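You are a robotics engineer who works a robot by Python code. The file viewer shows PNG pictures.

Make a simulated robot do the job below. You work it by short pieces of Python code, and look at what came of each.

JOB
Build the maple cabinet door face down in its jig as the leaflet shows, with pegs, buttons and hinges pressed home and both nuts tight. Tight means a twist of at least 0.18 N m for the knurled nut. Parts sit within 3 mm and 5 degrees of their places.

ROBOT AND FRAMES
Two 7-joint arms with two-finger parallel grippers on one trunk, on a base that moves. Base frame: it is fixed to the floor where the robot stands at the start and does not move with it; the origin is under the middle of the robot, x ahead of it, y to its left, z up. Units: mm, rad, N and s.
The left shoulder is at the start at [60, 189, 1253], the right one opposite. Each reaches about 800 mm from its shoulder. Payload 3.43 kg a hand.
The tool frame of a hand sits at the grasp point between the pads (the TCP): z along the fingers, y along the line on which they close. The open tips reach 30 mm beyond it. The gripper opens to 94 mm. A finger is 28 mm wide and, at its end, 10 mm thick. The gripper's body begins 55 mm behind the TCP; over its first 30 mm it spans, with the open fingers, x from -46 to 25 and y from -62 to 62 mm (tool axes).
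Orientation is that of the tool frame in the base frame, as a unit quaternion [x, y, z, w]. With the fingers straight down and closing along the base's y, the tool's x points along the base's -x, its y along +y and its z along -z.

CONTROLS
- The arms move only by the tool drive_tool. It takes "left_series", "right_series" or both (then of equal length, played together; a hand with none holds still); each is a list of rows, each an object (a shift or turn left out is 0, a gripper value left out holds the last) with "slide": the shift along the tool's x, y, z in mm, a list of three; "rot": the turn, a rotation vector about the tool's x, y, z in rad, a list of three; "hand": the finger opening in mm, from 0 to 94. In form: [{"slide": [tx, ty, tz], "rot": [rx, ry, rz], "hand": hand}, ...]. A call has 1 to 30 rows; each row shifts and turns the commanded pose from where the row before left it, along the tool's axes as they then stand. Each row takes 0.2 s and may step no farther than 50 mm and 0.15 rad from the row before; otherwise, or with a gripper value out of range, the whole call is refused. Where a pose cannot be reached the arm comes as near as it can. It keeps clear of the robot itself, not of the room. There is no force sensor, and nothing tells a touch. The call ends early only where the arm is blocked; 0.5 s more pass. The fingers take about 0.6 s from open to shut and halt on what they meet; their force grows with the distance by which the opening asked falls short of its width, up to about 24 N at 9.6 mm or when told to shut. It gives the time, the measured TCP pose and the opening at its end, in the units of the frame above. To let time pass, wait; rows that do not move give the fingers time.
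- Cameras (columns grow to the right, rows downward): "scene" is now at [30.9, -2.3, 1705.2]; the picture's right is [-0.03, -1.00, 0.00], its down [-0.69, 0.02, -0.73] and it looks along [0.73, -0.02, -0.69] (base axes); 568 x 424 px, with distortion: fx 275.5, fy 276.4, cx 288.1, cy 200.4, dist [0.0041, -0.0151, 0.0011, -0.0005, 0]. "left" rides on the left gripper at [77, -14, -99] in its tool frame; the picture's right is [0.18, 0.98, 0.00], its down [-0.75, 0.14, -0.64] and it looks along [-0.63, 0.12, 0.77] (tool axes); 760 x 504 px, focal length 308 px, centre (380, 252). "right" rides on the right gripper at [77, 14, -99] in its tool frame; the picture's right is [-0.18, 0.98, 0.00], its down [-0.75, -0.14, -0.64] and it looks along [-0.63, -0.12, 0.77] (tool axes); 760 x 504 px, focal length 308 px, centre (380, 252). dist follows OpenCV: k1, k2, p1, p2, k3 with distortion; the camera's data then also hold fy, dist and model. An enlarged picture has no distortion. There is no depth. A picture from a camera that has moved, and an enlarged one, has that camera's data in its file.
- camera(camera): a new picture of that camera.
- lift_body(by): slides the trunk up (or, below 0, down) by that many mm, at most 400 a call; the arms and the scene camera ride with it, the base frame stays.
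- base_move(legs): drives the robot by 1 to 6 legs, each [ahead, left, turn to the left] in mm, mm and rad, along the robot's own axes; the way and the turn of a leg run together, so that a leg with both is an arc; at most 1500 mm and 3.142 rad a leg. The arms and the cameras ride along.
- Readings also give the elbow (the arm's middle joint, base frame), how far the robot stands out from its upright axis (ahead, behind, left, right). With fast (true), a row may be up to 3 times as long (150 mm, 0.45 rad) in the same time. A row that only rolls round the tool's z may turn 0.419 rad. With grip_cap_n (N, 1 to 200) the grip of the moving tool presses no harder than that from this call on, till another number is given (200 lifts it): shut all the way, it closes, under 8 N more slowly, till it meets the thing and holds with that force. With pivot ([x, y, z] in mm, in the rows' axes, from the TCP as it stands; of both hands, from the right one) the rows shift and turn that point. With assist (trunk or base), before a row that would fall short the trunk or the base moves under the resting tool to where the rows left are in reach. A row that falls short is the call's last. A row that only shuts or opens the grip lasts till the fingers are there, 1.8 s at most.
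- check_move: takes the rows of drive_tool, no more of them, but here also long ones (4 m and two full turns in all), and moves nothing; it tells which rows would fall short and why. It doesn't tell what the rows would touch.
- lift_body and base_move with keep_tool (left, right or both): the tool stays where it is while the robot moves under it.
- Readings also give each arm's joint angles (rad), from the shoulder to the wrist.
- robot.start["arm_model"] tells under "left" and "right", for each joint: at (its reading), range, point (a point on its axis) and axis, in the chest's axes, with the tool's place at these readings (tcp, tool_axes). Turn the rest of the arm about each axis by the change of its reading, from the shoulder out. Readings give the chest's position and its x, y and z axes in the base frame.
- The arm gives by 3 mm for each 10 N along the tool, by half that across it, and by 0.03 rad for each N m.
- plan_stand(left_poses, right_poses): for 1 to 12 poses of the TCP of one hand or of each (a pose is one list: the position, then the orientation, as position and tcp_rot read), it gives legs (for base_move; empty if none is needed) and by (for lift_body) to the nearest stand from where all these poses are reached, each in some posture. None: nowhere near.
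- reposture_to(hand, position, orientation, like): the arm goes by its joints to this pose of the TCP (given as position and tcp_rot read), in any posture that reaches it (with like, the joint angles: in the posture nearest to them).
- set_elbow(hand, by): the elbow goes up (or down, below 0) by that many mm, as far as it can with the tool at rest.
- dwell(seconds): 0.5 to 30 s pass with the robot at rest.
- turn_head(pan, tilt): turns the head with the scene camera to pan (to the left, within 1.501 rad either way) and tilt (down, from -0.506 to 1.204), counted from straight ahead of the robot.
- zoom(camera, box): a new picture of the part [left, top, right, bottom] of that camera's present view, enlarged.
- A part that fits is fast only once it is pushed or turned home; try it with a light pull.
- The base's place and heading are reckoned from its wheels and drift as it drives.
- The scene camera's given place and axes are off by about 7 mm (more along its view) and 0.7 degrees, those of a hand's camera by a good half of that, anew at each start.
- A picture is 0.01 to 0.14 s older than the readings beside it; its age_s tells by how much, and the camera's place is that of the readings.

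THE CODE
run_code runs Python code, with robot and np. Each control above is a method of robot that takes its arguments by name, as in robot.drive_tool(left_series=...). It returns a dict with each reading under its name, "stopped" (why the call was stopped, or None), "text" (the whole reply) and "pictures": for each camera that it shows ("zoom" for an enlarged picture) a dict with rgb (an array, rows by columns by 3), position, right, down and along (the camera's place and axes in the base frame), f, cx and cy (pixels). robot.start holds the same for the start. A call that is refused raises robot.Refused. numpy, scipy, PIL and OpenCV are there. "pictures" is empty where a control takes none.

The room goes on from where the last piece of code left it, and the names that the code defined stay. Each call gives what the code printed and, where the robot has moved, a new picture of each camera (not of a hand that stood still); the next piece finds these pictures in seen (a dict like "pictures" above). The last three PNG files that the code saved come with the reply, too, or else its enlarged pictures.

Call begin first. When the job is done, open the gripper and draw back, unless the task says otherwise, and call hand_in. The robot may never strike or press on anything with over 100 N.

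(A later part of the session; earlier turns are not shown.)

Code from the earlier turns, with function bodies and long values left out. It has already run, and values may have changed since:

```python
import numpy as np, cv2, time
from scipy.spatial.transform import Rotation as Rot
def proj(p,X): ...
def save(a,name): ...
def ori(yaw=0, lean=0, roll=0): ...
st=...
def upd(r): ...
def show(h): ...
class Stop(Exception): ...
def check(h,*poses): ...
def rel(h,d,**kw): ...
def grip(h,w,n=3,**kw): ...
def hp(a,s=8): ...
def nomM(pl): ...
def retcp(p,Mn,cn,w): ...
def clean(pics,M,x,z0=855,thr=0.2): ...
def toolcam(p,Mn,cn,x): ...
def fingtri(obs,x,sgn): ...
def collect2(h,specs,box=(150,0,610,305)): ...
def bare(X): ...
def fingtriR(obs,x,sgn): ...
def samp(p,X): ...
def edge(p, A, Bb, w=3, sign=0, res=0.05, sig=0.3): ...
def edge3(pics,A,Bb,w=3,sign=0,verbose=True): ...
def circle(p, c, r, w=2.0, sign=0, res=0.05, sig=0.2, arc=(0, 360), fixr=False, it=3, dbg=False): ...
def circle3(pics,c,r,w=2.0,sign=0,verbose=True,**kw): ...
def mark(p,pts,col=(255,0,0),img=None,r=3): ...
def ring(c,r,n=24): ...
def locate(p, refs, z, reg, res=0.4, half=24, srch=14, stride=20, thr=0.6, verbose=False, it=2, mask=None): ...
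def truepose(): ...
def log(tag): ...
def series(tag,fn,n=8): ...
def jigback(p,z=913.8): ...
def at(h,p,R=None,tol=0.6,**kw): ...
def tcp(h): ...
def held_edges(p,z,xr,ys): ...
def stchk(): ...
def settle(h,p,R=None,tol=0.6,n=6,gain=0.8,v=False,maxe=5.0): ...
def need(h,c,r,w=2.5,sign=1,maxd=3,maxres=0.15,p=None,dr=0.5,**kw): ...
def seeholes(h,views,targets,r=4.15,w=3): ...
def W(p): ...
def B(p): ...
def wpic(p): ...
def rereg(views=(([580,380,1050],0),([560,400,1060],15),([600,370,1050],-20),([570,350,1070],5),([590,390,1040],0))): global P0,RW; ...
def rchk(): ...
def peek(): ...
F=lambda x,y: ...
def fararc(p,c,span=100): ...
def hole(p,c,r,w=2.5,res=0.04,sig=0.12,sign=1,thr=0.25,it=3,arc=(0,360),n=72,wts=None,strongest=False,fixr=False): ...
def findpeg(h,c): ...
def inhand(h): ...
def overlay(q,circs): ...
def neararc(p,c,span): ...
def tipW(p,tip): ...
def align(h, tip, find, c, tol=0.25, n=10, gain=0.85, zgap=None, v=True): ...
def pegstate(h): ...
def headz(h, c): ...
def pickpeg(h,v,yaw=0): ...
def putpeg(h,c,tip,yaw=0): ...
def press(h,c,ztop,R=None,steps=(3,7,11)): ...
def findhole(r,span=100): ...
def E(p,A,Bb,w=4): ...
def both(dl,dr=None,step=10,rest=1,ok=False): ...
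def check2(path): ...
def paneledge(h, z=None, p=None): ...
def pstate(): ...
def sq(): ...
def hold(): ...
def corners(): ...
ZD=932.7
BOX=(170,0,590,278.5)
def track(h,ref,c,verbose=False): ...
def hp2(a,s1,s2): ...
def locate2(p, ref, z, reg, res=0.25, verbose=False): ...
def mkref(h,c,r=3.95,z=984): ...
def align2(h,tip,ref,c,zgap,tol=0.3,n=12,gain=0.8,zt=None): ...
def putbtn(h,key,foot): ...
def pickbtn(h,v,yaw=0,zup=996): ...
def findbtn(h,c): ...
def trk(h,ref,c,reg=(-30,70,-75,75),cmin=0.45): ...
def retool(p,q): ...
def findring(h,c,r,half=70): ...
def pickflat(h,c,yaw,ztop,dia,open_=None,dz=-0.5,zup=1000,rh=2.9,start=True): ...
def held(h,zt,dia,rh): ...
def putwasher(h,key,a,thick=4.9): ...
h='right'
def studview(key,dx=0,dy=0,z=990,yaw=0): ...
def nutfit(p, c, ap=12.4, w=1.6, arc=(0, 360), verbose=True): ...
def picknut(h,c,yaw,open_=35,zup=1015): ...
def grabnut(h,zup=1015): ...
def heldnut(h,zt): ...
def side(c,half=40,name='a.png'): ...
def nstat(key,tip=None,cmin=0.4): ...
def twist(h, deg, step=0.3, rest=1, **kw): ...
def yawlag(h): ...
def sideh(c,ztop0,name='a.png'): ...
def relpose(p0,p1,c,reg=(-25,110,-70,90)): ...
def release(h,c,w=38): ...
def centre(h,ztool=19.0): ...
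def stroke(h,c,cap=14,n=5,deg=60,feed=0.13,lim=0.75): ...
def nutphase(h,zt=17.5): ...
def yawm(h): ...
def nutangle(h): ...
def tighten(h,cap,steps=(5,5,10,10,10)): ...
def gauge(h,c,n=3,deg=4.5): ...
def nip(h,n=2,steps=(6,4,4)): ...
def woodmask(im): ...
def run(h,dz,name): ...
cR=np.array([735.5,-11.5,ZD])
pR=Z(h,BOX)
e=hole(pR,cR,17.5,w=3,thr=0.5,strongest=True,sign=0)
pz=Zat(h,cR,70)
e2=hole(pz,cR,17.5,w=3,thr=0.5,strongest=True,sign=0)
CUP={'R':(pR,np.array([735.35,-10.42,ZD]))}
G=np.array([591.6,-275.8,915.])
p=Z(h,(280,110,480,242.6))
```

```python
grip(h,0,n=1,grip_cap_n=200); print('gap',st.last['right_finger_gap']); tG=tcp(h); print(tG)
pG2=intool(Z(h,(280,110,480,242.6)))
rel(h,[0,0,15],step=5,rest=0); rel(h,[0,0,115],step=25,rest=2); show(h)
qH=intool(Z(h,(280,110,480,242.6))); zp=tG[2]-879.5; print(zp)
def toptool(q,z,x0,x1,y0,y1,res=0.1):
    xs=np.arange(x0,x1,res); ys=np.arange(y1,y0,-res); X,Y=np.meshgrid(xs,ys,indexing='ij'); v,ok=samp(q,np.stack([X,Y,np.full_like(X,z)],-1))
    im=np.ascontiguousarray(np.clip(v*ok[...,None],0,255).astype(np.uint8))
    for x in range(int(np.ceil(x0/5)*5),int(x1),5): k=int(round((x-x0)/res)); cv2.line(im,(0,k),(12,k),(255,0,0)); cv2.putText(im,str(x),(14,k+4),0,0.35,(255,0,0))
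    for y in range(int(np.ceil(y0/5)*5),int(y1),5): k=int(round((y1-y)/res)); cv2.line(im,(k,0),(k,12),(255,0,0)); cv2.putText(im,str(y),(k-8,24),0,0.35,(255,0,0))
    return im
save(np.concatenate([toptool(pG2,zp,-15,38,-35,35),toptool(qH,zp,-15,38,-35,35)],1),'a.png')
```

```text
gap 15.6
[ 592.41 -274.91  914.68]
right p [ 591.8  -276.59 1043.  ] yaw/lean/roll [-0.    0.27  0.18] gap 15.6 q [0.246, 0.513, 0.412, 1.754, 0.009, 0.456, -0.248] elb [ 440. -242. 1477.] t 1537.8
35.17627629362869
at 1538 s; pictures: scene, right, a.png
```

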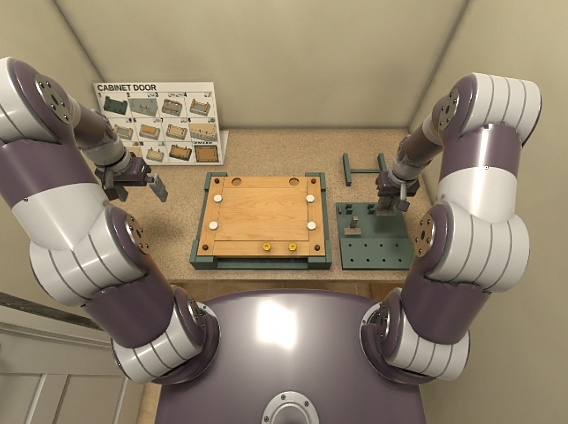

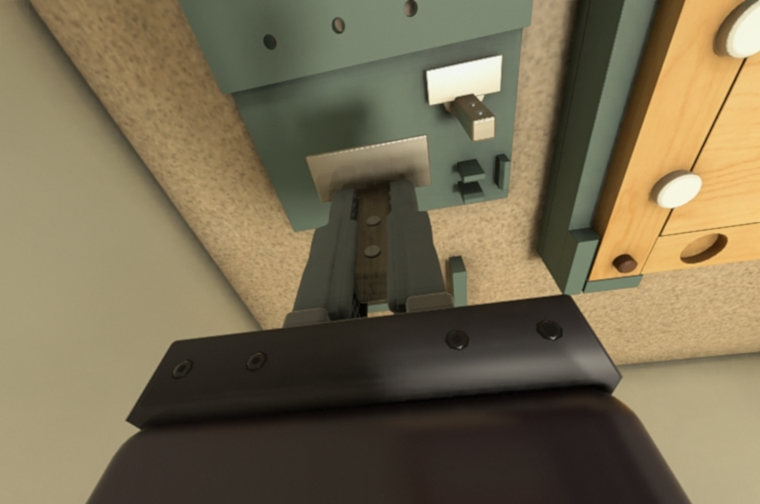

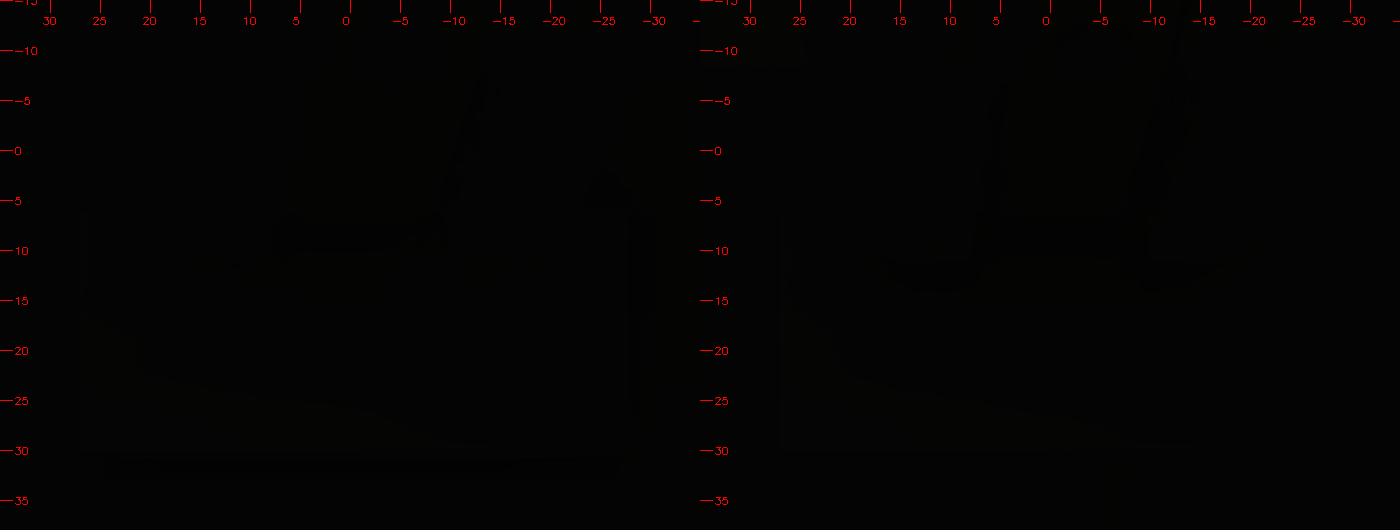

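```python
def toptool(q,z,x0,x1,y0,y1,res=0.1):
    xs=np.arange(x0,x1,res); ys=np.arange(y1,y0,-res); X,Y=np.meshgrid(xs,ys,indexing='ij'); uv=proj(q,np.stack([X,Y,np.full_like(X,z)],-1).reshape(-1,3)).reshape(*X.shape,2).astype(np.float32)
    im=cv2.remap(q['rgb'],uv[...,0],uv[...,1],cv2.INTER_CUBIC)
    for x in range(int(np.ceil(x0/5)*5),int(x1),5): k=int(round((x-x0)/res)); cv2.line(im,(0,k),(12,k),(255,0,0)); cv2.putText(im,str(x),(14,k+4),0,0.35,(255,0,0))
    for y in range(int(np.ceil(y0/5)*5),int(y1),5): k=int(round((y1-y)/res)); cv2.line(im,(k,0),(k,12),(255,0,0)); cv2.putText(im,str(y),(k-8,24),0,0.35,(255,0,0))
    return im
save(np.concatenate([toptool(pG2,zp,-15,38,-35,35),toptool(qH,zp,-15,38,-35,35)],1),'a.png')
mv(h,[560,-20,1060],ori(0,0),rest=0)
ck=check('left',([520,300,1060],ori(-85,45)),([535,170,1010],ori(-85,45))); print(ck)
if 'every row' in ck:
    mv('left',[520,300,1060],ori(-85,45),rest=0); mv('left',[535,170,1010],ori(-85,45),rest=2)
    pl=Zat('left',[552,-20,1028],64); save(np.ascontiguousarray(pl['rgb'][::-1,::-1]),'b.png'); show('left'); show(h)
```

```text
left hand would fall short: row 5 (row 5: joint 6 at its end (1 is at the shoulder); short by 6.0 mm and 0.105 rad; another posture of the arm reaches the last pose; with assist the robot looks for a place from which the rows are in reach)
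at 1540 s; pictures: scene, right, a.png
```

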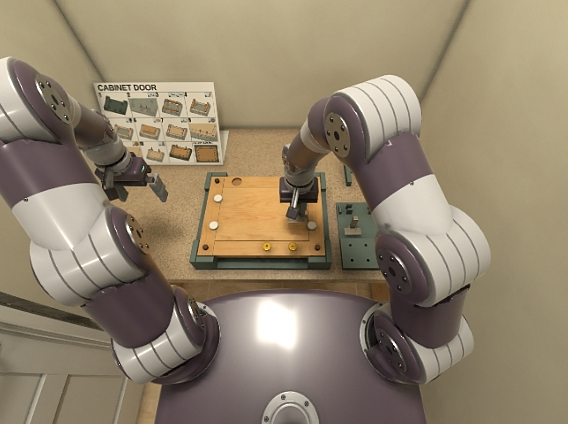

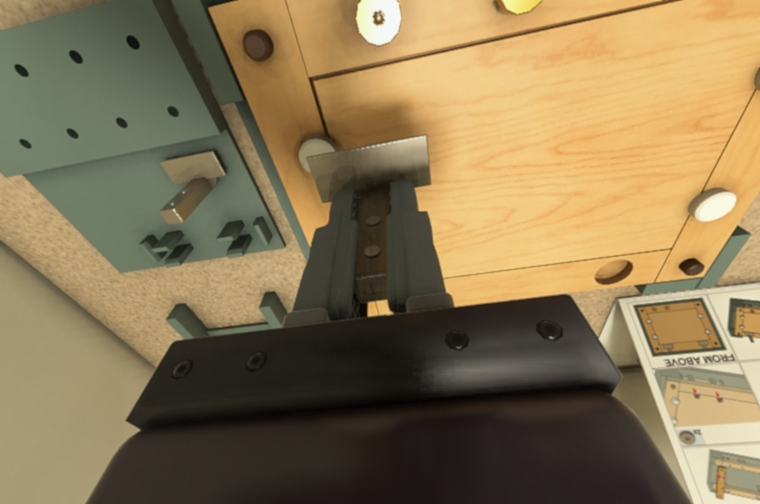

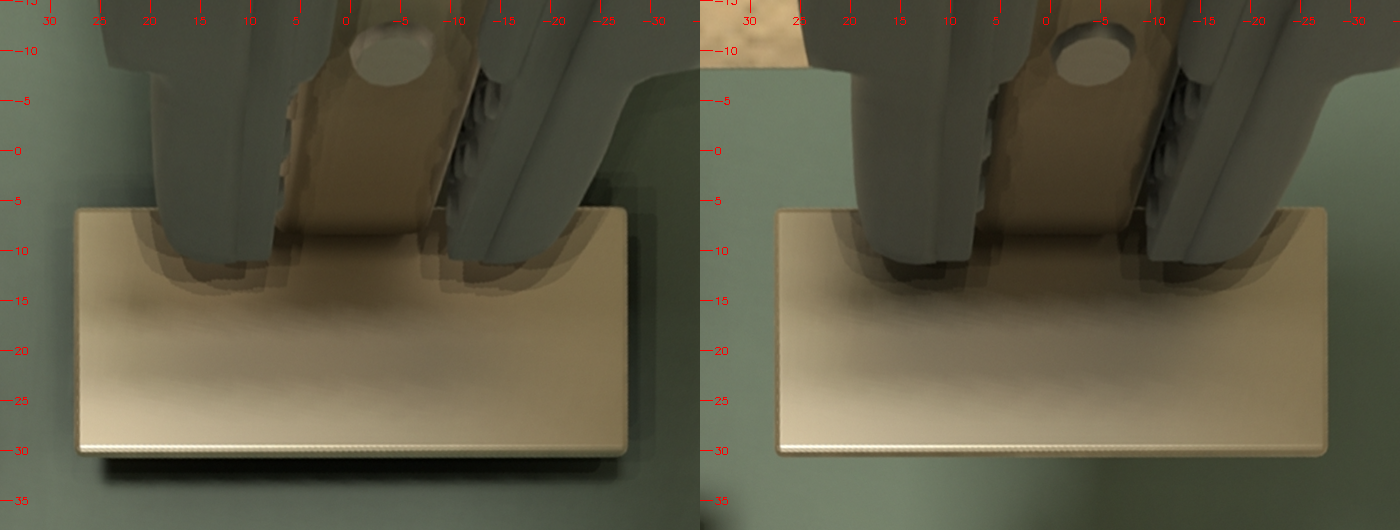

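```python
for P,R in (([500,170,1060],ori(-75,45)),([490,170,1060],ori(-70,42)),([500,170,1060],ori(-75,38))):
    ck=check('left',([500,300,1090],R),(P,R)); print(P,ck)
    if 'every row' in ck: break
if 'every row' in ck:
    mv(h,[560,-20,1112],ori(15,0),rest=0)
    mv('left',[500,300,1090],R,rest=0); mv('left',P,R,rest=2)
    pl=Zat('left',[552,-20,1078],64); save(np.ascontiguousarray(pl['rgb'][::-1,::-1]),'b.png'); show('left'); show(h); tR=C(h)['tcp']
```

```text
[500, 170, 1060] every row is in reach
left p [ 501.13  170.4  1059.9 ] yaw/lean/roll [-75.08  44.87   0.07] gap 93.7 q [0.452, 0.363, 0.648, 2.04, 1.292, 0.805, -3.021] elb [ 408.  283. 1474.] t 1546.4
right p [ 558.37  -20.23 1113.5 ] yaw/lean/roll [15.13 -0.04 -0.11] gap 15.6 q [-0.456, 0.4, 0.265, 1.857, -0.007, 0.618, 0.204] elb [ 386. -103. 1517.] t 1546.4
at 1546 s; pictures: scene, right, left, b.png
```

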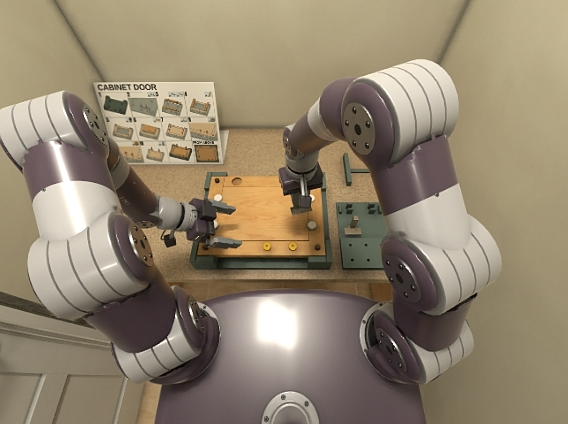

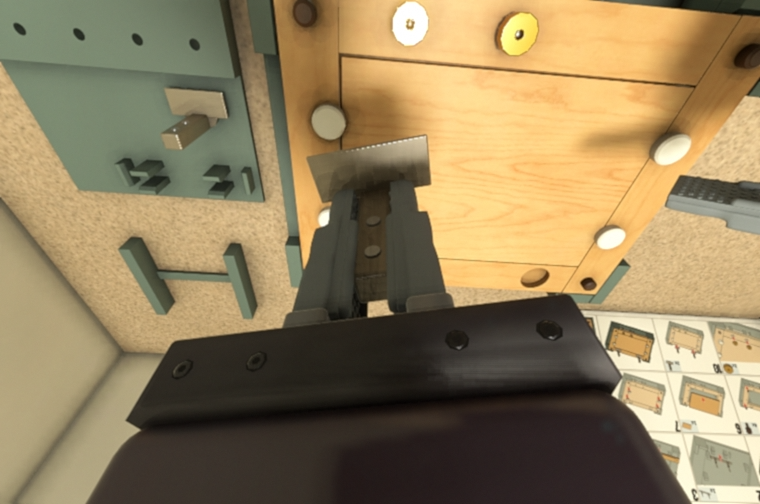

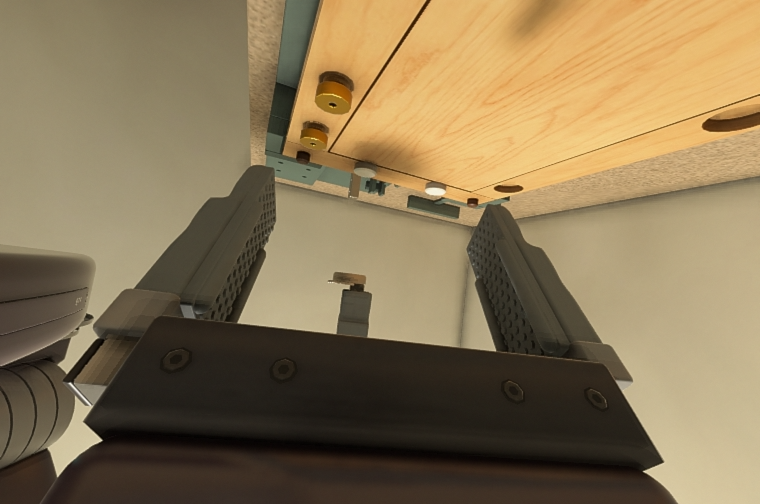

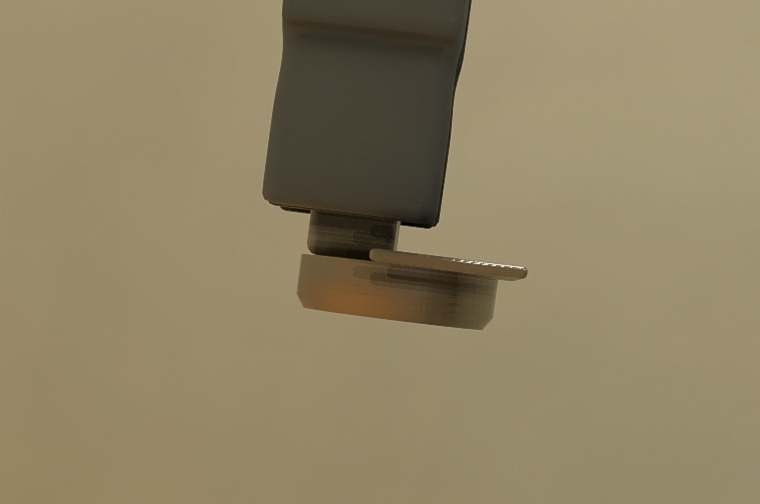

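```python
t0,R0=tR
def tooly(u,v,y):
    u,v=759-u,503-v; d=pl['along']+(u-pl['cx'])/pl['f']*pl['right']+(v-pl['cy'])/pl['f']*pl['down']; o=R0.T@(pl['position']-t0); d=R0.T@d
    return o+d*(y-o[1])/d[1]
print('camera in tool',R0.T@(pl['position']-t0))
for n,uv,y in (('cup top back',(301,254),0),('cup low back',(297,294),0),('bottom back',(304,308),0),('bottom front',(483,330),0),('cup low front',(493,318),0),('cup top front',(496,280),0),('plate back',(370,254),27.5),('plate front',(527,273),27.5),('plate top',(450,257.5),27.5),('plate bottom',(450,271),27.5),('arm back',(309,235),7),('arm front',(399,238),7),('finger back',(263,195),18),('finger front',(440,222),18),('tip',(350,214.5),18)):
    print(n,tooly(*uv,y))
```

```text
camera in tool [ 19.37 321.13  41.61]
cup top back [-8.22  0.   37.68]
cup low back [-7.99  0.   44.68]
bottom back [-6.45  0.   46.95]
bottom front [24.91  0.   46.7 ]
cup low front [26.32  0.   44.43]
cup top front [25.9   0.   37.87]
plate back [ 5.08 27.5  36.63]
plate front [29.98 27.5  36.49]
plate top [17.7  27.5  35.59]
plate bottom [17.99 27.5  37.7 ]
arm back [-6.68  7.   34.39]
arm front [ 8.59  7.   32.99]
finger back [-14.2   18.    29.07]
finger front [15.23 18.   29.88]
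tip [ 0.49 18.   30.48]
at 1546 s; pictures: none, as the robot has not moved
```

```python
mv('left',[500,300,1090],ori(-75,45),rest=0); mv('left',[540,380,1120],ori(0,0),rest=0)
def trkH(h,ref,c,plate,cmin=0.5,reg=(-75,22,-75,75)):
    p=Z(h,BOX); t,R=p['tcp']; x0,x1,yc,z=plate
    P=np.array([[x,y,zz] for x in (-16,x1+2) for y in (yc-30,yc+30) for zz in (z-1,z+3)]); uv=proj(p,t+P@R.T)
    p=dict(p); im=p['rgb'].copy(); cv2.fillConvexPoly(im,cv2.convexHull(uv.astype(np.int32)),(0,0,0)); p['rgb']=im
    for k in list(p.keys()):
        if k.startswith('_'): del p[k]
    q=locate2(p,ref,ZD,(c[0]+reg[0],c[0]+reg[1],c[1]+reg[2],c[1]+reg[3]))
    if q['cc']<cmin: save(q['rgb'],'fail.png'); raise Stop('tracking lost %.2f'%q['cc'])
    return q
def hstat(h,key):
    ref,c=CUP[key]; q=trkH(h,ref,c,plate); w=tipW(q,tipH); cm=st.cmd[h]; dy=np.degrees(Rot.from_matrix(q['tcp'][1]@ori(0,0).T).as_rotvec())
    lag=q['tcp'][0][2]-cm[0][2]
    print('  cup bottom below top %.2f lag %.2f off'%(ZD-w[2],lag),(w-c)[:2],'rot',dy,'cc %.2f'%q['cc']); st.qt=q; return q,w,lag
tipH=np.array([9.5,-0.12,46.4]); plate=(5.75,30.2,-0.12,35.2)
ref,c=CUP['R']; R=ori(0.3,0); T=c-R@tipH; print(T, list(pR.keys()))
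mv(h,[680,-15,1040],R,rest=0); mv(h,[T[0],T[1],1010],R,rest=0); at(h,T+[0,0,7],R,step=10,tol=1.0)
q,w,lag=hstat(h,'R'); save(q['rgb'],'a.png'); show(h)
```

```text
[744.85 -10.25 979.1 ] ['position', 'right', 'down', 'along', 'f', 'cx', 'cy', 'age_s', 'rgb', 'cam', 'tcp']
  cup bottom below top -7.14 lag -0.62 off [0.86 0.11] rot [ 0.1  -0.1   0.47] cc 0.99
right p [747.05 -10.54 986.7 ] yaw/lean/roll [0.34 0.04 0.23] gap 15.6 q [-0.318, 1.232, 0.129, 0.853, 0.003, 0.922, 0.316] elb [ 517.  -89. 1327.] t 1558.4
at 1558 s; pictures: scene, right, left, a.png
```

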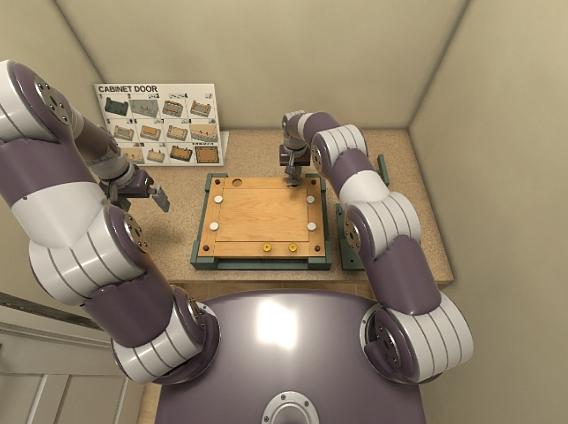

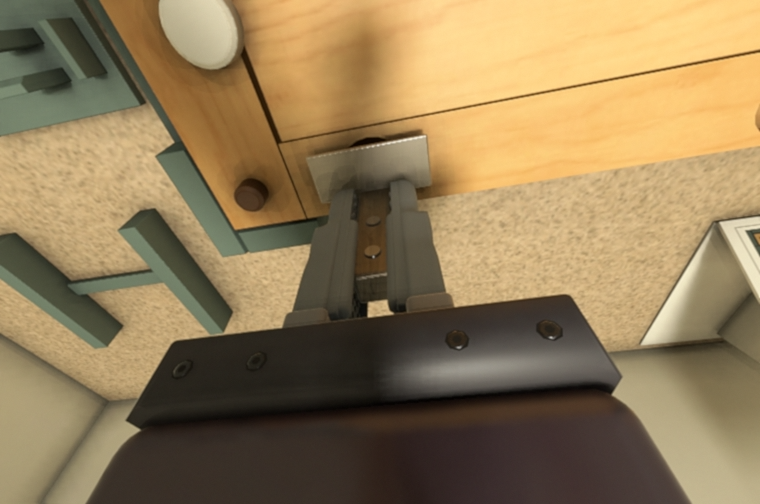

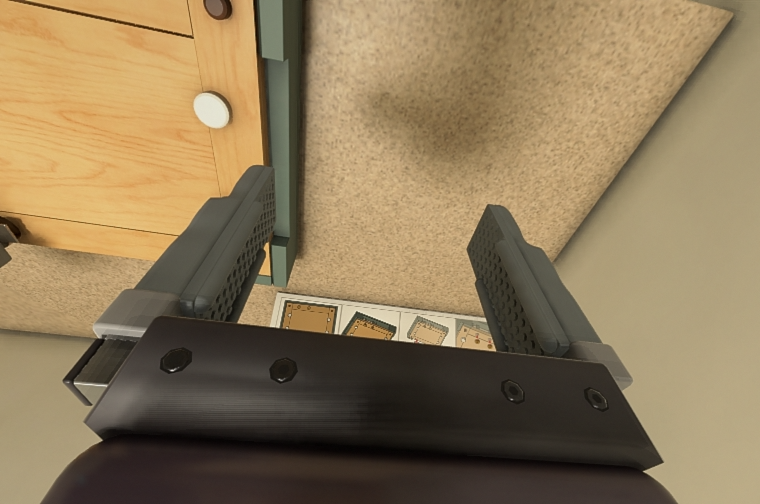

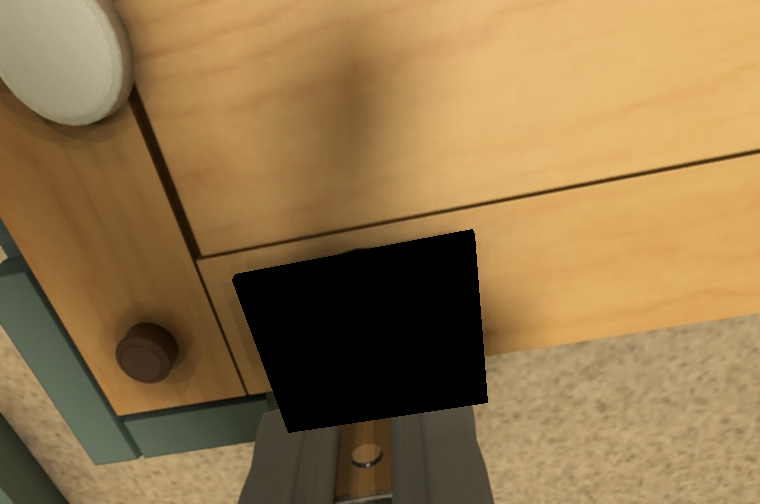

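```python
st.cmd[h]=(q['tcp'][0],st.cmd[h][1])
def inhand(h,name=None):
    qq=intool(Z(h,(280,110,480,242.6)))
    if name: save(toptool(qq,plate[3],-15,38,-35,35),name)
    return qq
e=(c-w)[:2]; rel(h,[0.8*e[0],0.8*e[1],-5.5],step=3,rest=1); q,w,lag=hstat(h,'R'); lag0=lag
for k in range(8):
    e=(c-w)[:2]
    rel(h,[0.6*e[0],0.6*e[1],-2.0],step=3,rest=1); q,w,lag=hstat(h,'R')
    if lag>2.0: break
inhand(h,'a.png'); show(h)
```

```text
cup bottom below top -0.28 lag -1.37 off [-0.27 -0.78] rot [ 0.15 -0.03  0.43] cc 0.99
  cup bottom below top 1.14 lag -0.81 off [-0.13 -0.01] rot [0.12 0.06 0.46] cc 0.99
  cup bottom below top 3.21 lag -0.90 off [-0.12 -0.01] rot [0.1  0.2  0.45] cc 0.99
  cup bottom below top 5.55 lag -1.21 off [-0.12 -0.03] rot [0.12 0.02 0.46] cc 0.99
  cup bottom below top 6.58 lag -0.24 off [-0.13  0.02] rot [0.1  0.01 0.45] cc 0.99
  cup bottom below top 7.57 lag 0.74 off [-0.1   0.03] rot [0.11 0.17 0.46] cc 0.99
  cup bottom below top 8.14 lag 2.22 off [-0.29 -0.06] rot [-0.15 -0.12  0.4 ] cc 0.99
right p [744.11 -10.37 971.  ] yaw/lean/roll [ 0.23  0.34 -0.06] gap 15.6 q [-0.319, 1.279, 0.126, 0.82, 0.0, 0.913, 0.319] elb [ 521.  -89. 1313.] t 1562.3
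at 1562 s; pictures: scene, right, a.png
```

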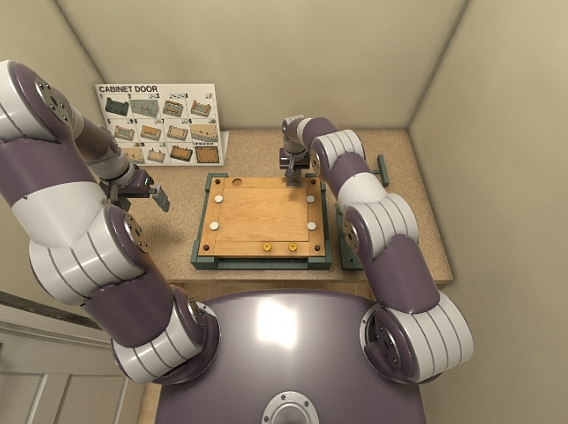

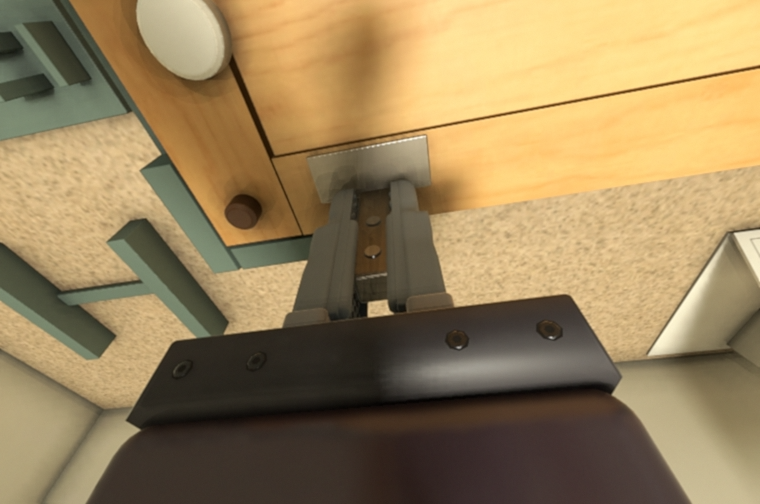

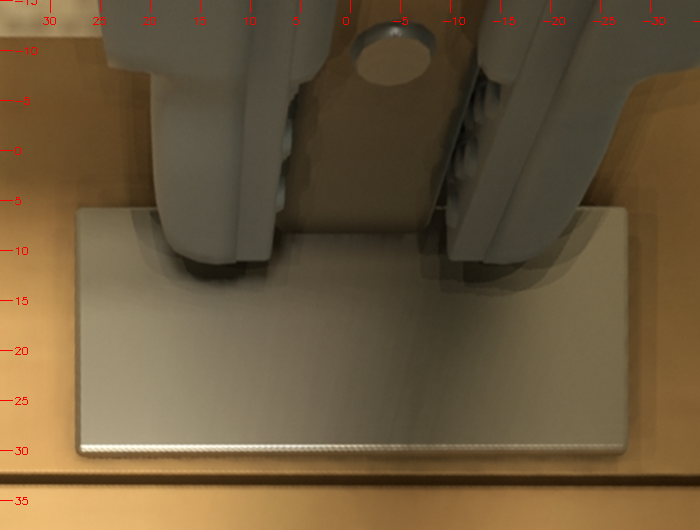

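```python
for k in range(3):
    rel(h,[0,0,-2.2],step=3,rest=1); q,w,lag=hstat(h,'R')
inhand(h,'a.png'); show(h)
```

```text
cup bottom below top 8.15 lag 4.41 off [-0.29 -0.06] rot [-0.14 -0.1   0.39] cc 0.99
  cup bottom below top 8.10 lag 6.66 off [-0.29 -0.03] rot [-0.15 -0.13  0.4 ] cc 0.99
  cup bottom below top 8.16 lag 8.80 off [-0.27 -0.03] rot [-0.1  -0.12  0.4 ] cc 0.99
right p [744.11 -10.37 970.9 ] yaw/lean/roll [0.23 0.25 0.07] gap 15.7 q [-0.318, 1.288, 0.12, 0.81, 0.002, 0.918, 0.318] elb [ 522.  -86. 1312.] t 1563.8
at 1564 s; pictures: scene, a.png
```

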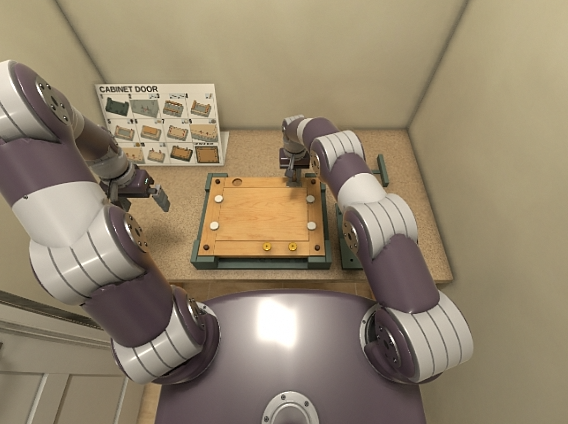

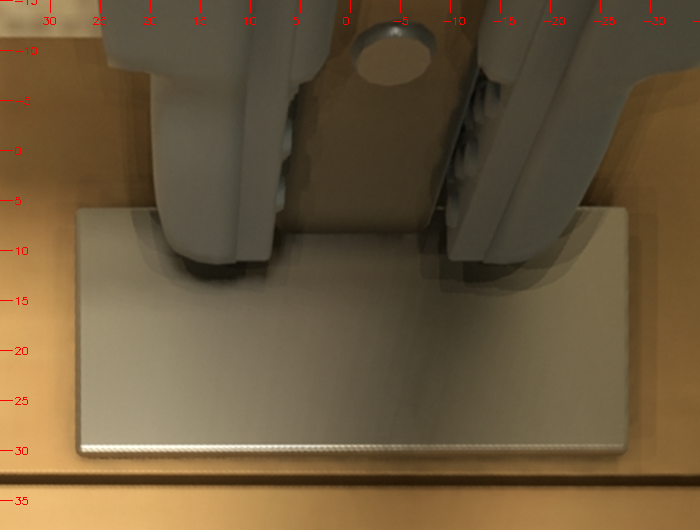

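```python
rel(h,[0,0,9.6],step=4,rest=1); q,w,lag=hstat(h,'R')
rel(h,[0,0,1.5],step=4,rest=1); q,w,lag=hstat(h,'R')
rel(h,[0,0,-2.5],step=4,rest=1); q,w,lag=hstat(h,'R')
grip(h,34,n=1); rel(h,[0,0,25],step=8,rest=1); show(h)
p=Zat(h,[730,-10,935],100); save(top(p,934.8,700,765,-50,30,0.1,10),'a.png')
```

```text
cup bottom below top 8.31 lag -0.94 off [-0.14 -0.02] rot [-0.12 -0.2   0.39] cc 0.99
  cup bottom below top 8.32 lag -2.45 off [-0.14 -0.03] rot [-0.1  -0.19  0.4 ] cc 0.99
  cup bottom below top 8.32 lag 0.05 off [-0.14 -0.03] rot [-0.11 -0.2   0.39] cc 0.99
right p [745.11 -10.01 994.3 ] yaw/lean/roll [ 0.23  0.34 -0.06] gap 33.4 q [-0.321, 1.208, 0.136, 0.869, -0.002, 0.92, 0.321] elb [ 516.  -87. 1334.] t 1567.9
at 1568 s; pictures: scene, right, a.png
```

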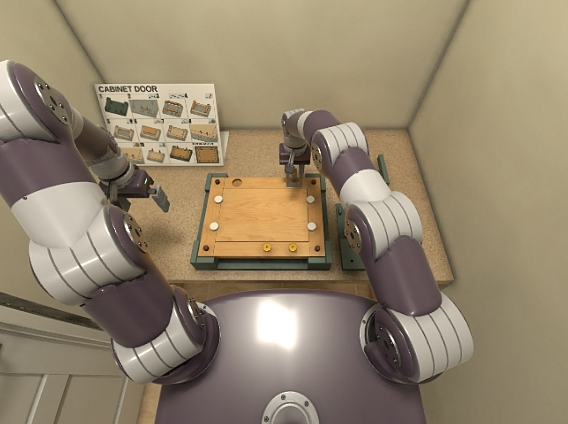

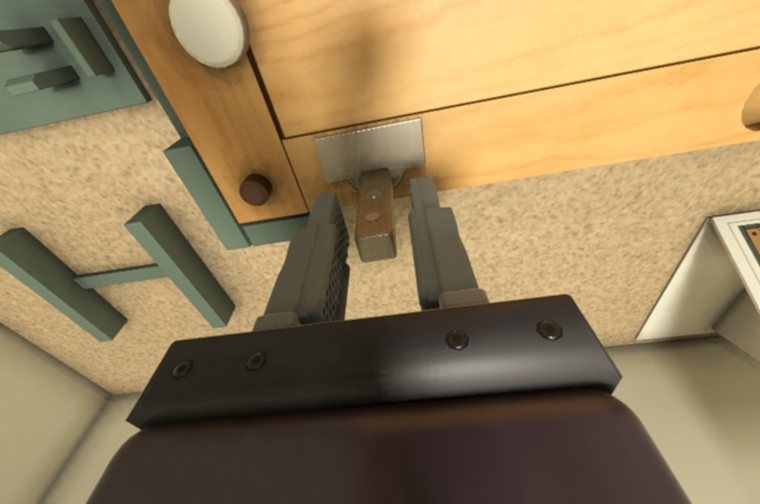

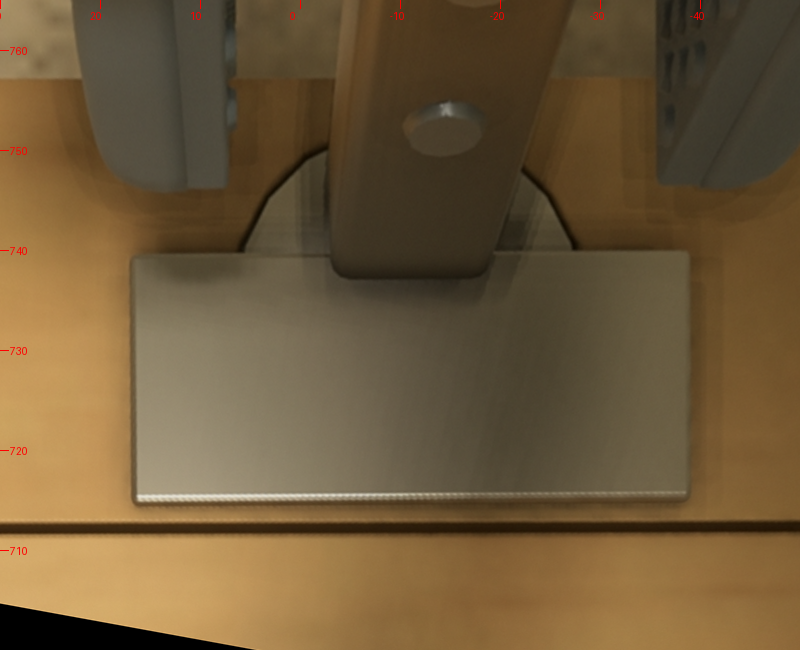

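```python
rel(h,[0,0,25],step=10,rest=0); mv(h,[735,-15,1050],ori(0,0),rest=0); mv(h,[650,-200,1110],ori(0,0),rest=0); mv(h,[640,-370,1145],ori(0,0),rest=0)
h='left'; cL=np.array([736,189.5,ZD])
mv(h,[700,220,1050],ori(0,0),rest=0)
at(h,[745,189.5,992],ori(0,0),hand=80,tol=1.5); upd(robot.dwell(seconds=0.5)); pL=Z(h,BOX); show(h); show('right')
e=hole(pL,cL,17.5,w=3,thr=0.5,strongest=True,sign=0); print(e)
pz=Zat(h,cL,70); e2=hole(pz,cL,17.5,w=3,thr=0.5,strongest=True,sign=0); print(e2)
save(overlay(pz,[(e2[0],e2[1])]),'a.png'); save(top(pL,ZD,690,780,110,270,0.2,10),'b.png')
print(check(h,([620,150,1030],ori(0,0)),([591,-206,1020],ori(0,0)),([591,-206,912],ori(0,0))))
```

```text
left p [745.21 189.69 992.5 ] yaw/lean/roll [ 0.11 -0.09  0.13] gap 79.7 q [-0.007, 1.194, -0.038, 1.204, -0.002, 0.78, 0.002] elb [ 529.  191. 1364.] t 1578.7
right p [ 642.57 -370.17 1145.8 ] yaw/lean/roll [ 0.45  0.11 -0.02] gap 33.4 q [0.419, 0.539, 0.279, 1.431, 0.0, 0.888, -0.421] elb [ 424. -277. 1496.] t 1578.7
(array([735.08, 189.54, 932.7 ]), 17.71488047187139, 0.06740666308725807)
(array([735.19, 189.66, 932.7 ]), 17.72838213548677, 0.06393731009951509)
every row is in reach
at 1579 s; pictures: scene, right, left, a.png, b.png
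```

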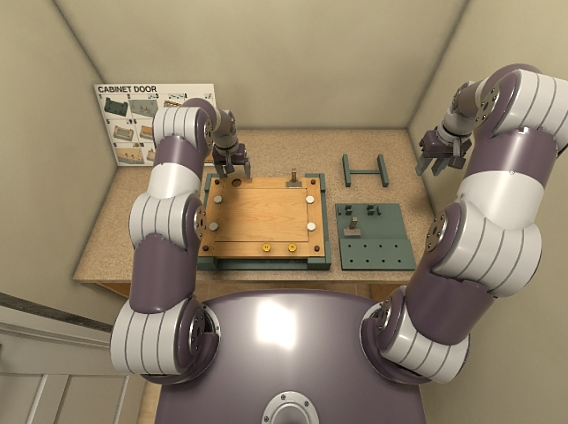

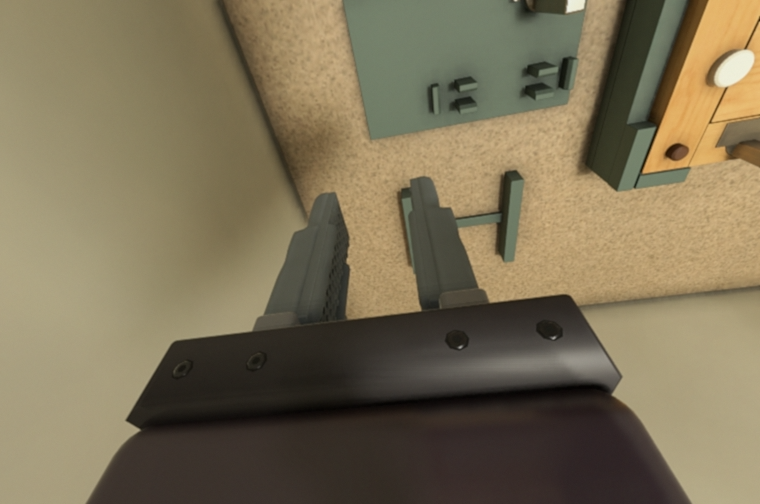

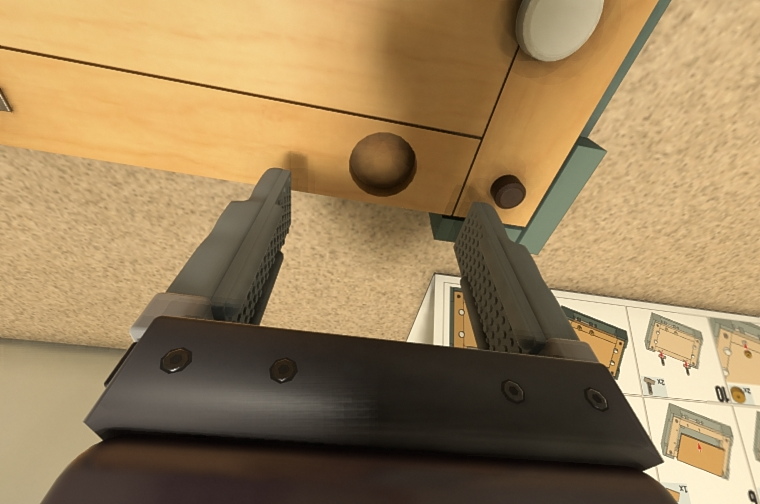

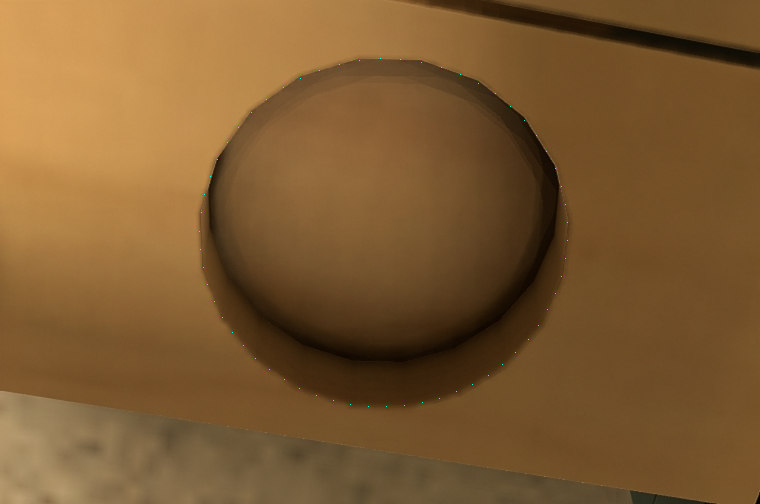

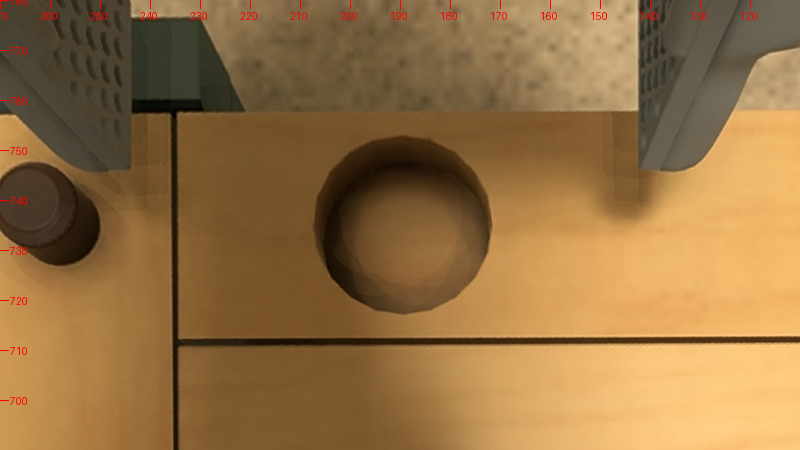

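```python
pL=withtcp(pL,pL['tcp'][0]-np.array([0,0,2.2]),pL['tcp'][1])
e=hole(pL,cL,17.5,w=3,thr=0.5,strongest=True,sign=0); print(e); CUP['L']=(pL,e[0]+[0.05,0.05,0])
mv(h,[720,180,1030],ori(0,0),rest=0); mv(h,[620,100,1030],ori(0,0),hand=34,rest=0); mv(h,[591,-206,1015],ori(0,0),rest=0)
at(h,[591,-206,985],ori(0,0),tol=1.0); show(h)
p=Zat(h,[580,-206,885],100); save(top(p,879.5,550,615,-245,-170,0.1,10),'a.png')
```

```text
(array([734.1 , 189.31, 932.7 ]), 17.454670114897855, 0.07017531448303771)
left p [ 591.09 -205.84  984.  ] yaw/lean/roll [ 0.11  0.11 -0.02] gap 34.1 q [-0.827, 1.264, -0.019, 1.04, -0.002, 0.855, 0.824] elb [ 434.  -38. 1342.] t 1586.7
at 1587 s; pictures: scene, left, a.png
```

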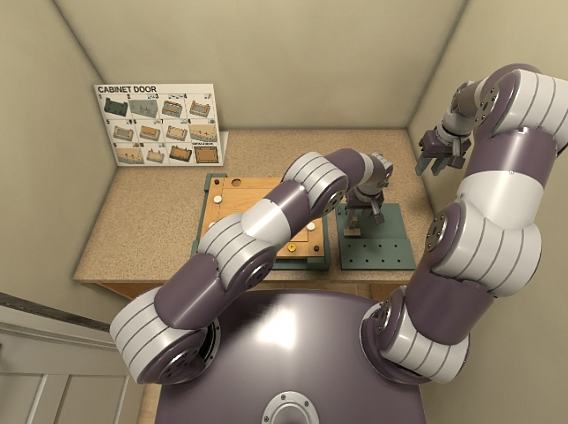

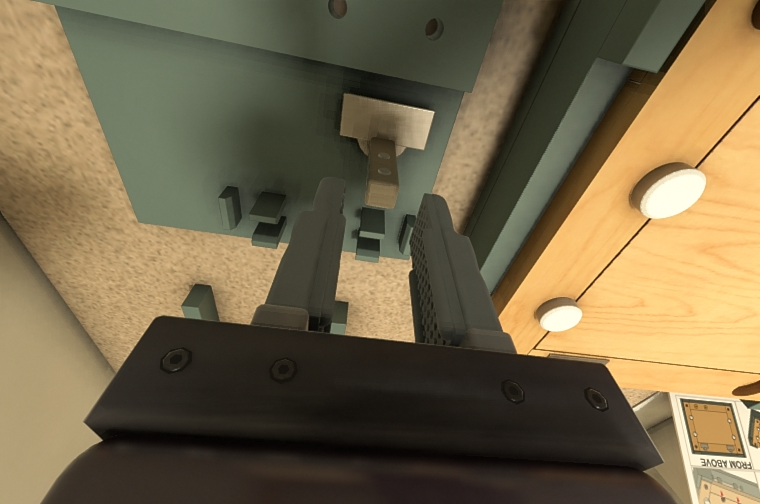

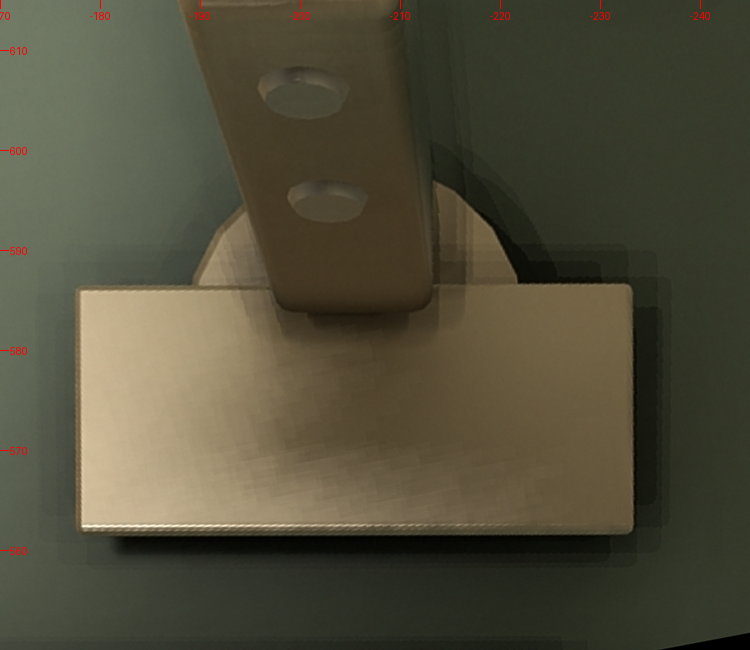

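```python
G=np.array([591.0,-205.5,916.5])
at(h,[G[0],G[1],975],ori(0.2,0),tol=0.8); at(h,G,ori(0.2,0),step=15,tol=0.6); show(h)
pG=intool(Z(h,(280,110,480,242.6))); save(toptool(pG,35.5,-15,38,-35,35),'a.png')
```

```text
left p [ 591.03 -205.72  916.3 ] yaw/lean/roll [ 0.58  0.2  -0.16] gap 34.1 q [-0.824, 1.442, -0.009, 0.901, -0.002, 0.803, 0.829] elb [ 440.  -44. 1285.] t 1592.4
at 1592 s; pictures: scene, left, a.png
```

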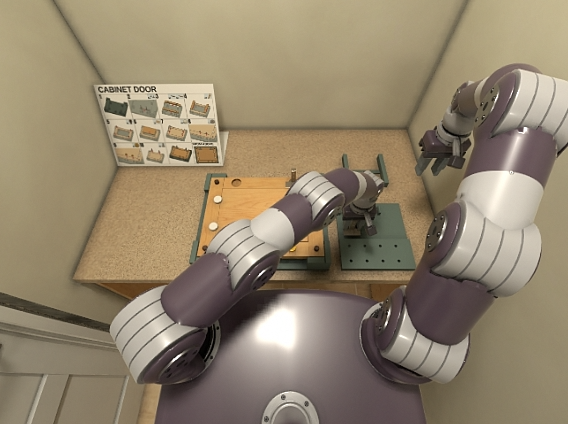

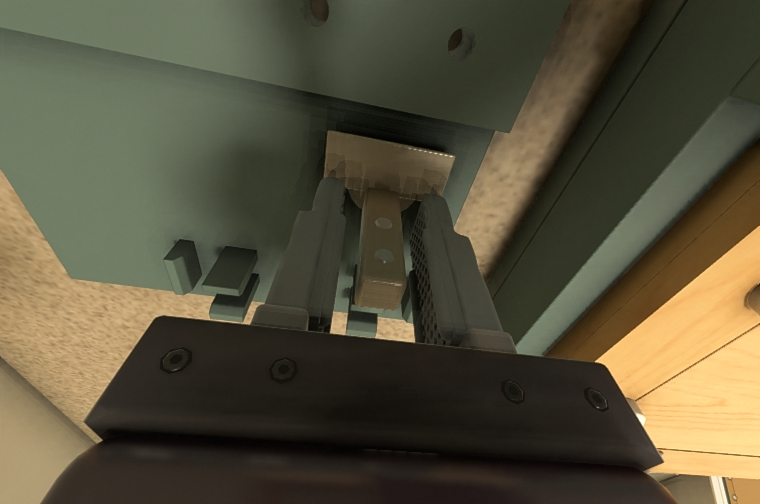

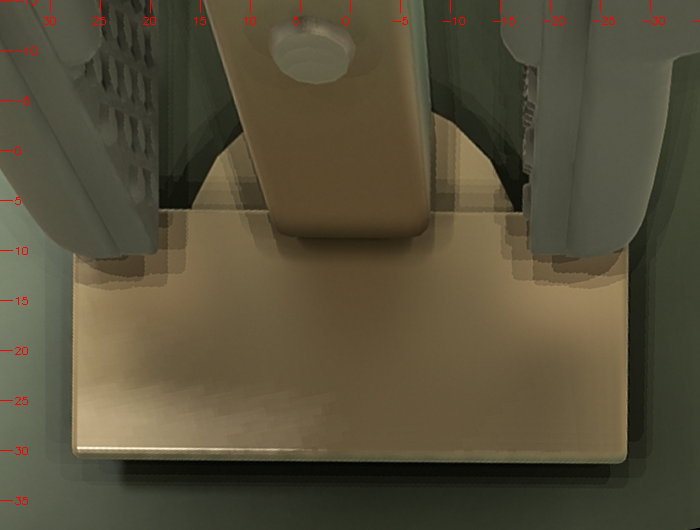

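```python
grip(h,0,n=1,grip_cap_n=200); print('gap',st.last['left_finger_gap'],tcp(h))
rel(h,[0,0,15],step=5,rest=0); rel(h,[0,0,95],step=25,rest=0)
mv(h,[610,100,1030],ori(0.3,0),rest=2); show(h)
qH=intool(Z(h,(280,110,480,242.6))); save(toptool(qH,35.5,-15,38,-35,35),'a.png')
```

```text
gap 15.5 [ 591.34 -206.18  915.85]
left p [ 607.14   99.12 1031.7 ] yaw/lean/roll [ 0.23 -0.18  0.27] gap 15.5 q [-0.234, 0.665, 0.274, 1.751, -0.003, 0.452, 0.236] elb [ 460.  132. 1467.] t 1597.7
at 1598 s; pictures: scene, left, a.png
```

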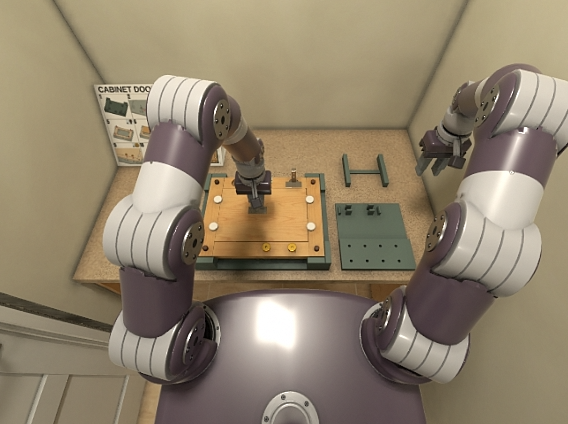

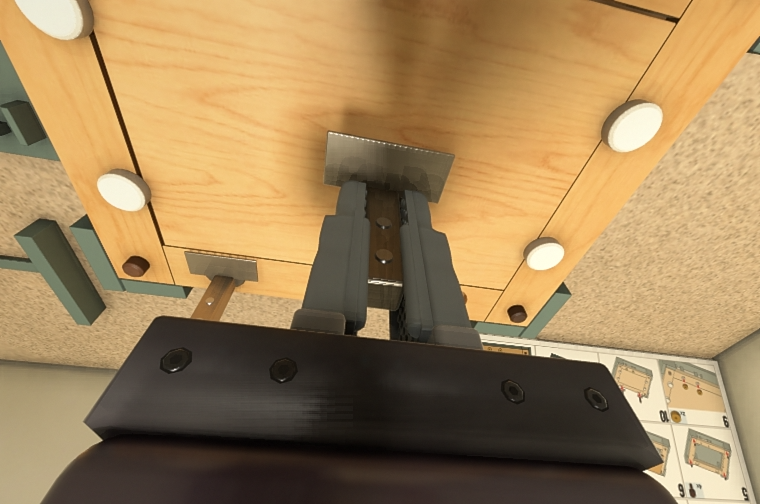

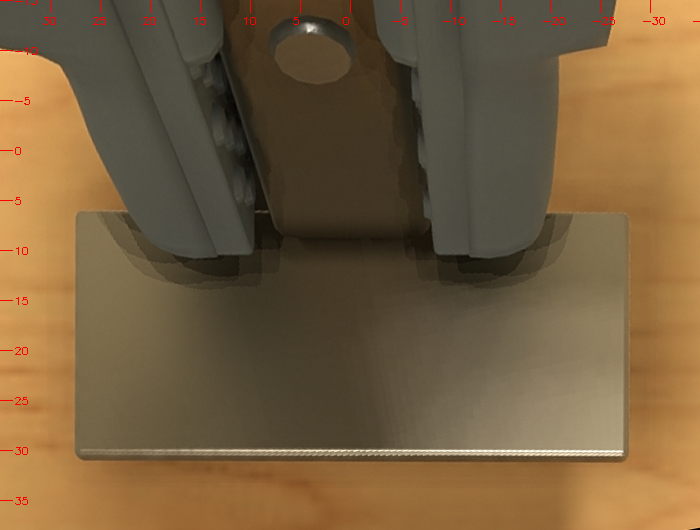

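```python
tipH=np.array([10.05,-0.22,46.4]); plate=(6.3,30.7,-0.22,35.2)
ref,c=CUP['L']; R=ori(0.4,0); T=c-R@tipH; print(T)
mv(h,[T[0],T[1],1012],R,rest=0); at(h,T+[0,0,9],R,step=10,tol=1.0)
q,w,lag=hstat(h,'L'); st.cmd[h]=(q['tcp'][0],st.cmd[h][1]); save(q['rgb'],'b.png')
e=(c-w)[:2]; rel(h,[0.8*e[0],0.8*e[1],(ZD+2.0)-w[2]],step=3,rest=1); q,w,lag=hstat(h,'L'); lag0=lag
e=(c-w)[:2]
if np.hypot(*e)>0.7: rel(h,[0.8*e[0],0.8*e[1],0],step=3,rest=1); q,w,lag=hstat(h,'L')
for k in range(9):
    e=(c-w)[:2]
    rel(h,[0.6*e[0],0.6*e[1],-2.0],step=3,rest=1); q,w,lag=hstat(h,'L')
    if lag-lag0>2.5: break
inhand(h,'a.png'); show(h)
```

```text
[744.2  189.65 979.1 ]
  cup bottom below top -7.17 lag -2.19 off [-0.46  0.92] rot [ 0.16 -0.17  0.34] cc 0.98
  cup bottom below top -1.75 lag -0.26 off [-0.81  0.01] rot [ 0.07 -0.13  0.34] cc 0.99
  cup bottom below top -1.91 lag -0.09 off [0.27 0.41] rot [ 0.12 -0.13  0.31] cc 0.99
  cup bottom below top 0.80 lag -0.80 off [-0.41  0.48] rot [ 0.05 -0.15  0.33] cc 0.99
  cup bottom below top 2.15 lag -0.16 off [-0.3   0.05] rot [ 0.05 -0.13  0.33] cc 0.99
  cup bottom below top 4.24 lag -0.24 off [ 0.15 -0.31] rot [ 0.05 -0.15  0.31] cc 0.99
  cup bottom below top 5.88 lag 0.09 off [ 0.24 -0.25] rot [-0.03 -0.    0.31] cc 0.99
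  cup bottom below top 8.03 lag -0.04 off [0.25 0.05] rot [-0.07 -0.13  0.28] cc 0.99
  cup bottom below top 8.76 lag 1.24 off [-0.17  0.12] rot [-0.07 -0.19  0.32] cc 0.99
  cup bottom below top 8.79 lag 3.21 off [-0.17  0.13] rot [-0.02 -0.18  0.32] cc 0.99
left p [744.76 189.33 973.2 ] yaw/lean/roll [0.11 0.13 0.09] gap 15.5 q [-0.009, 1.182, 0.094, 1.098, -0.002, 0.763, 0.007] elb [ 533.  192. 1351.] t 1608.7
at 1609 s; pictures: scene, left, b.png, a.png
```

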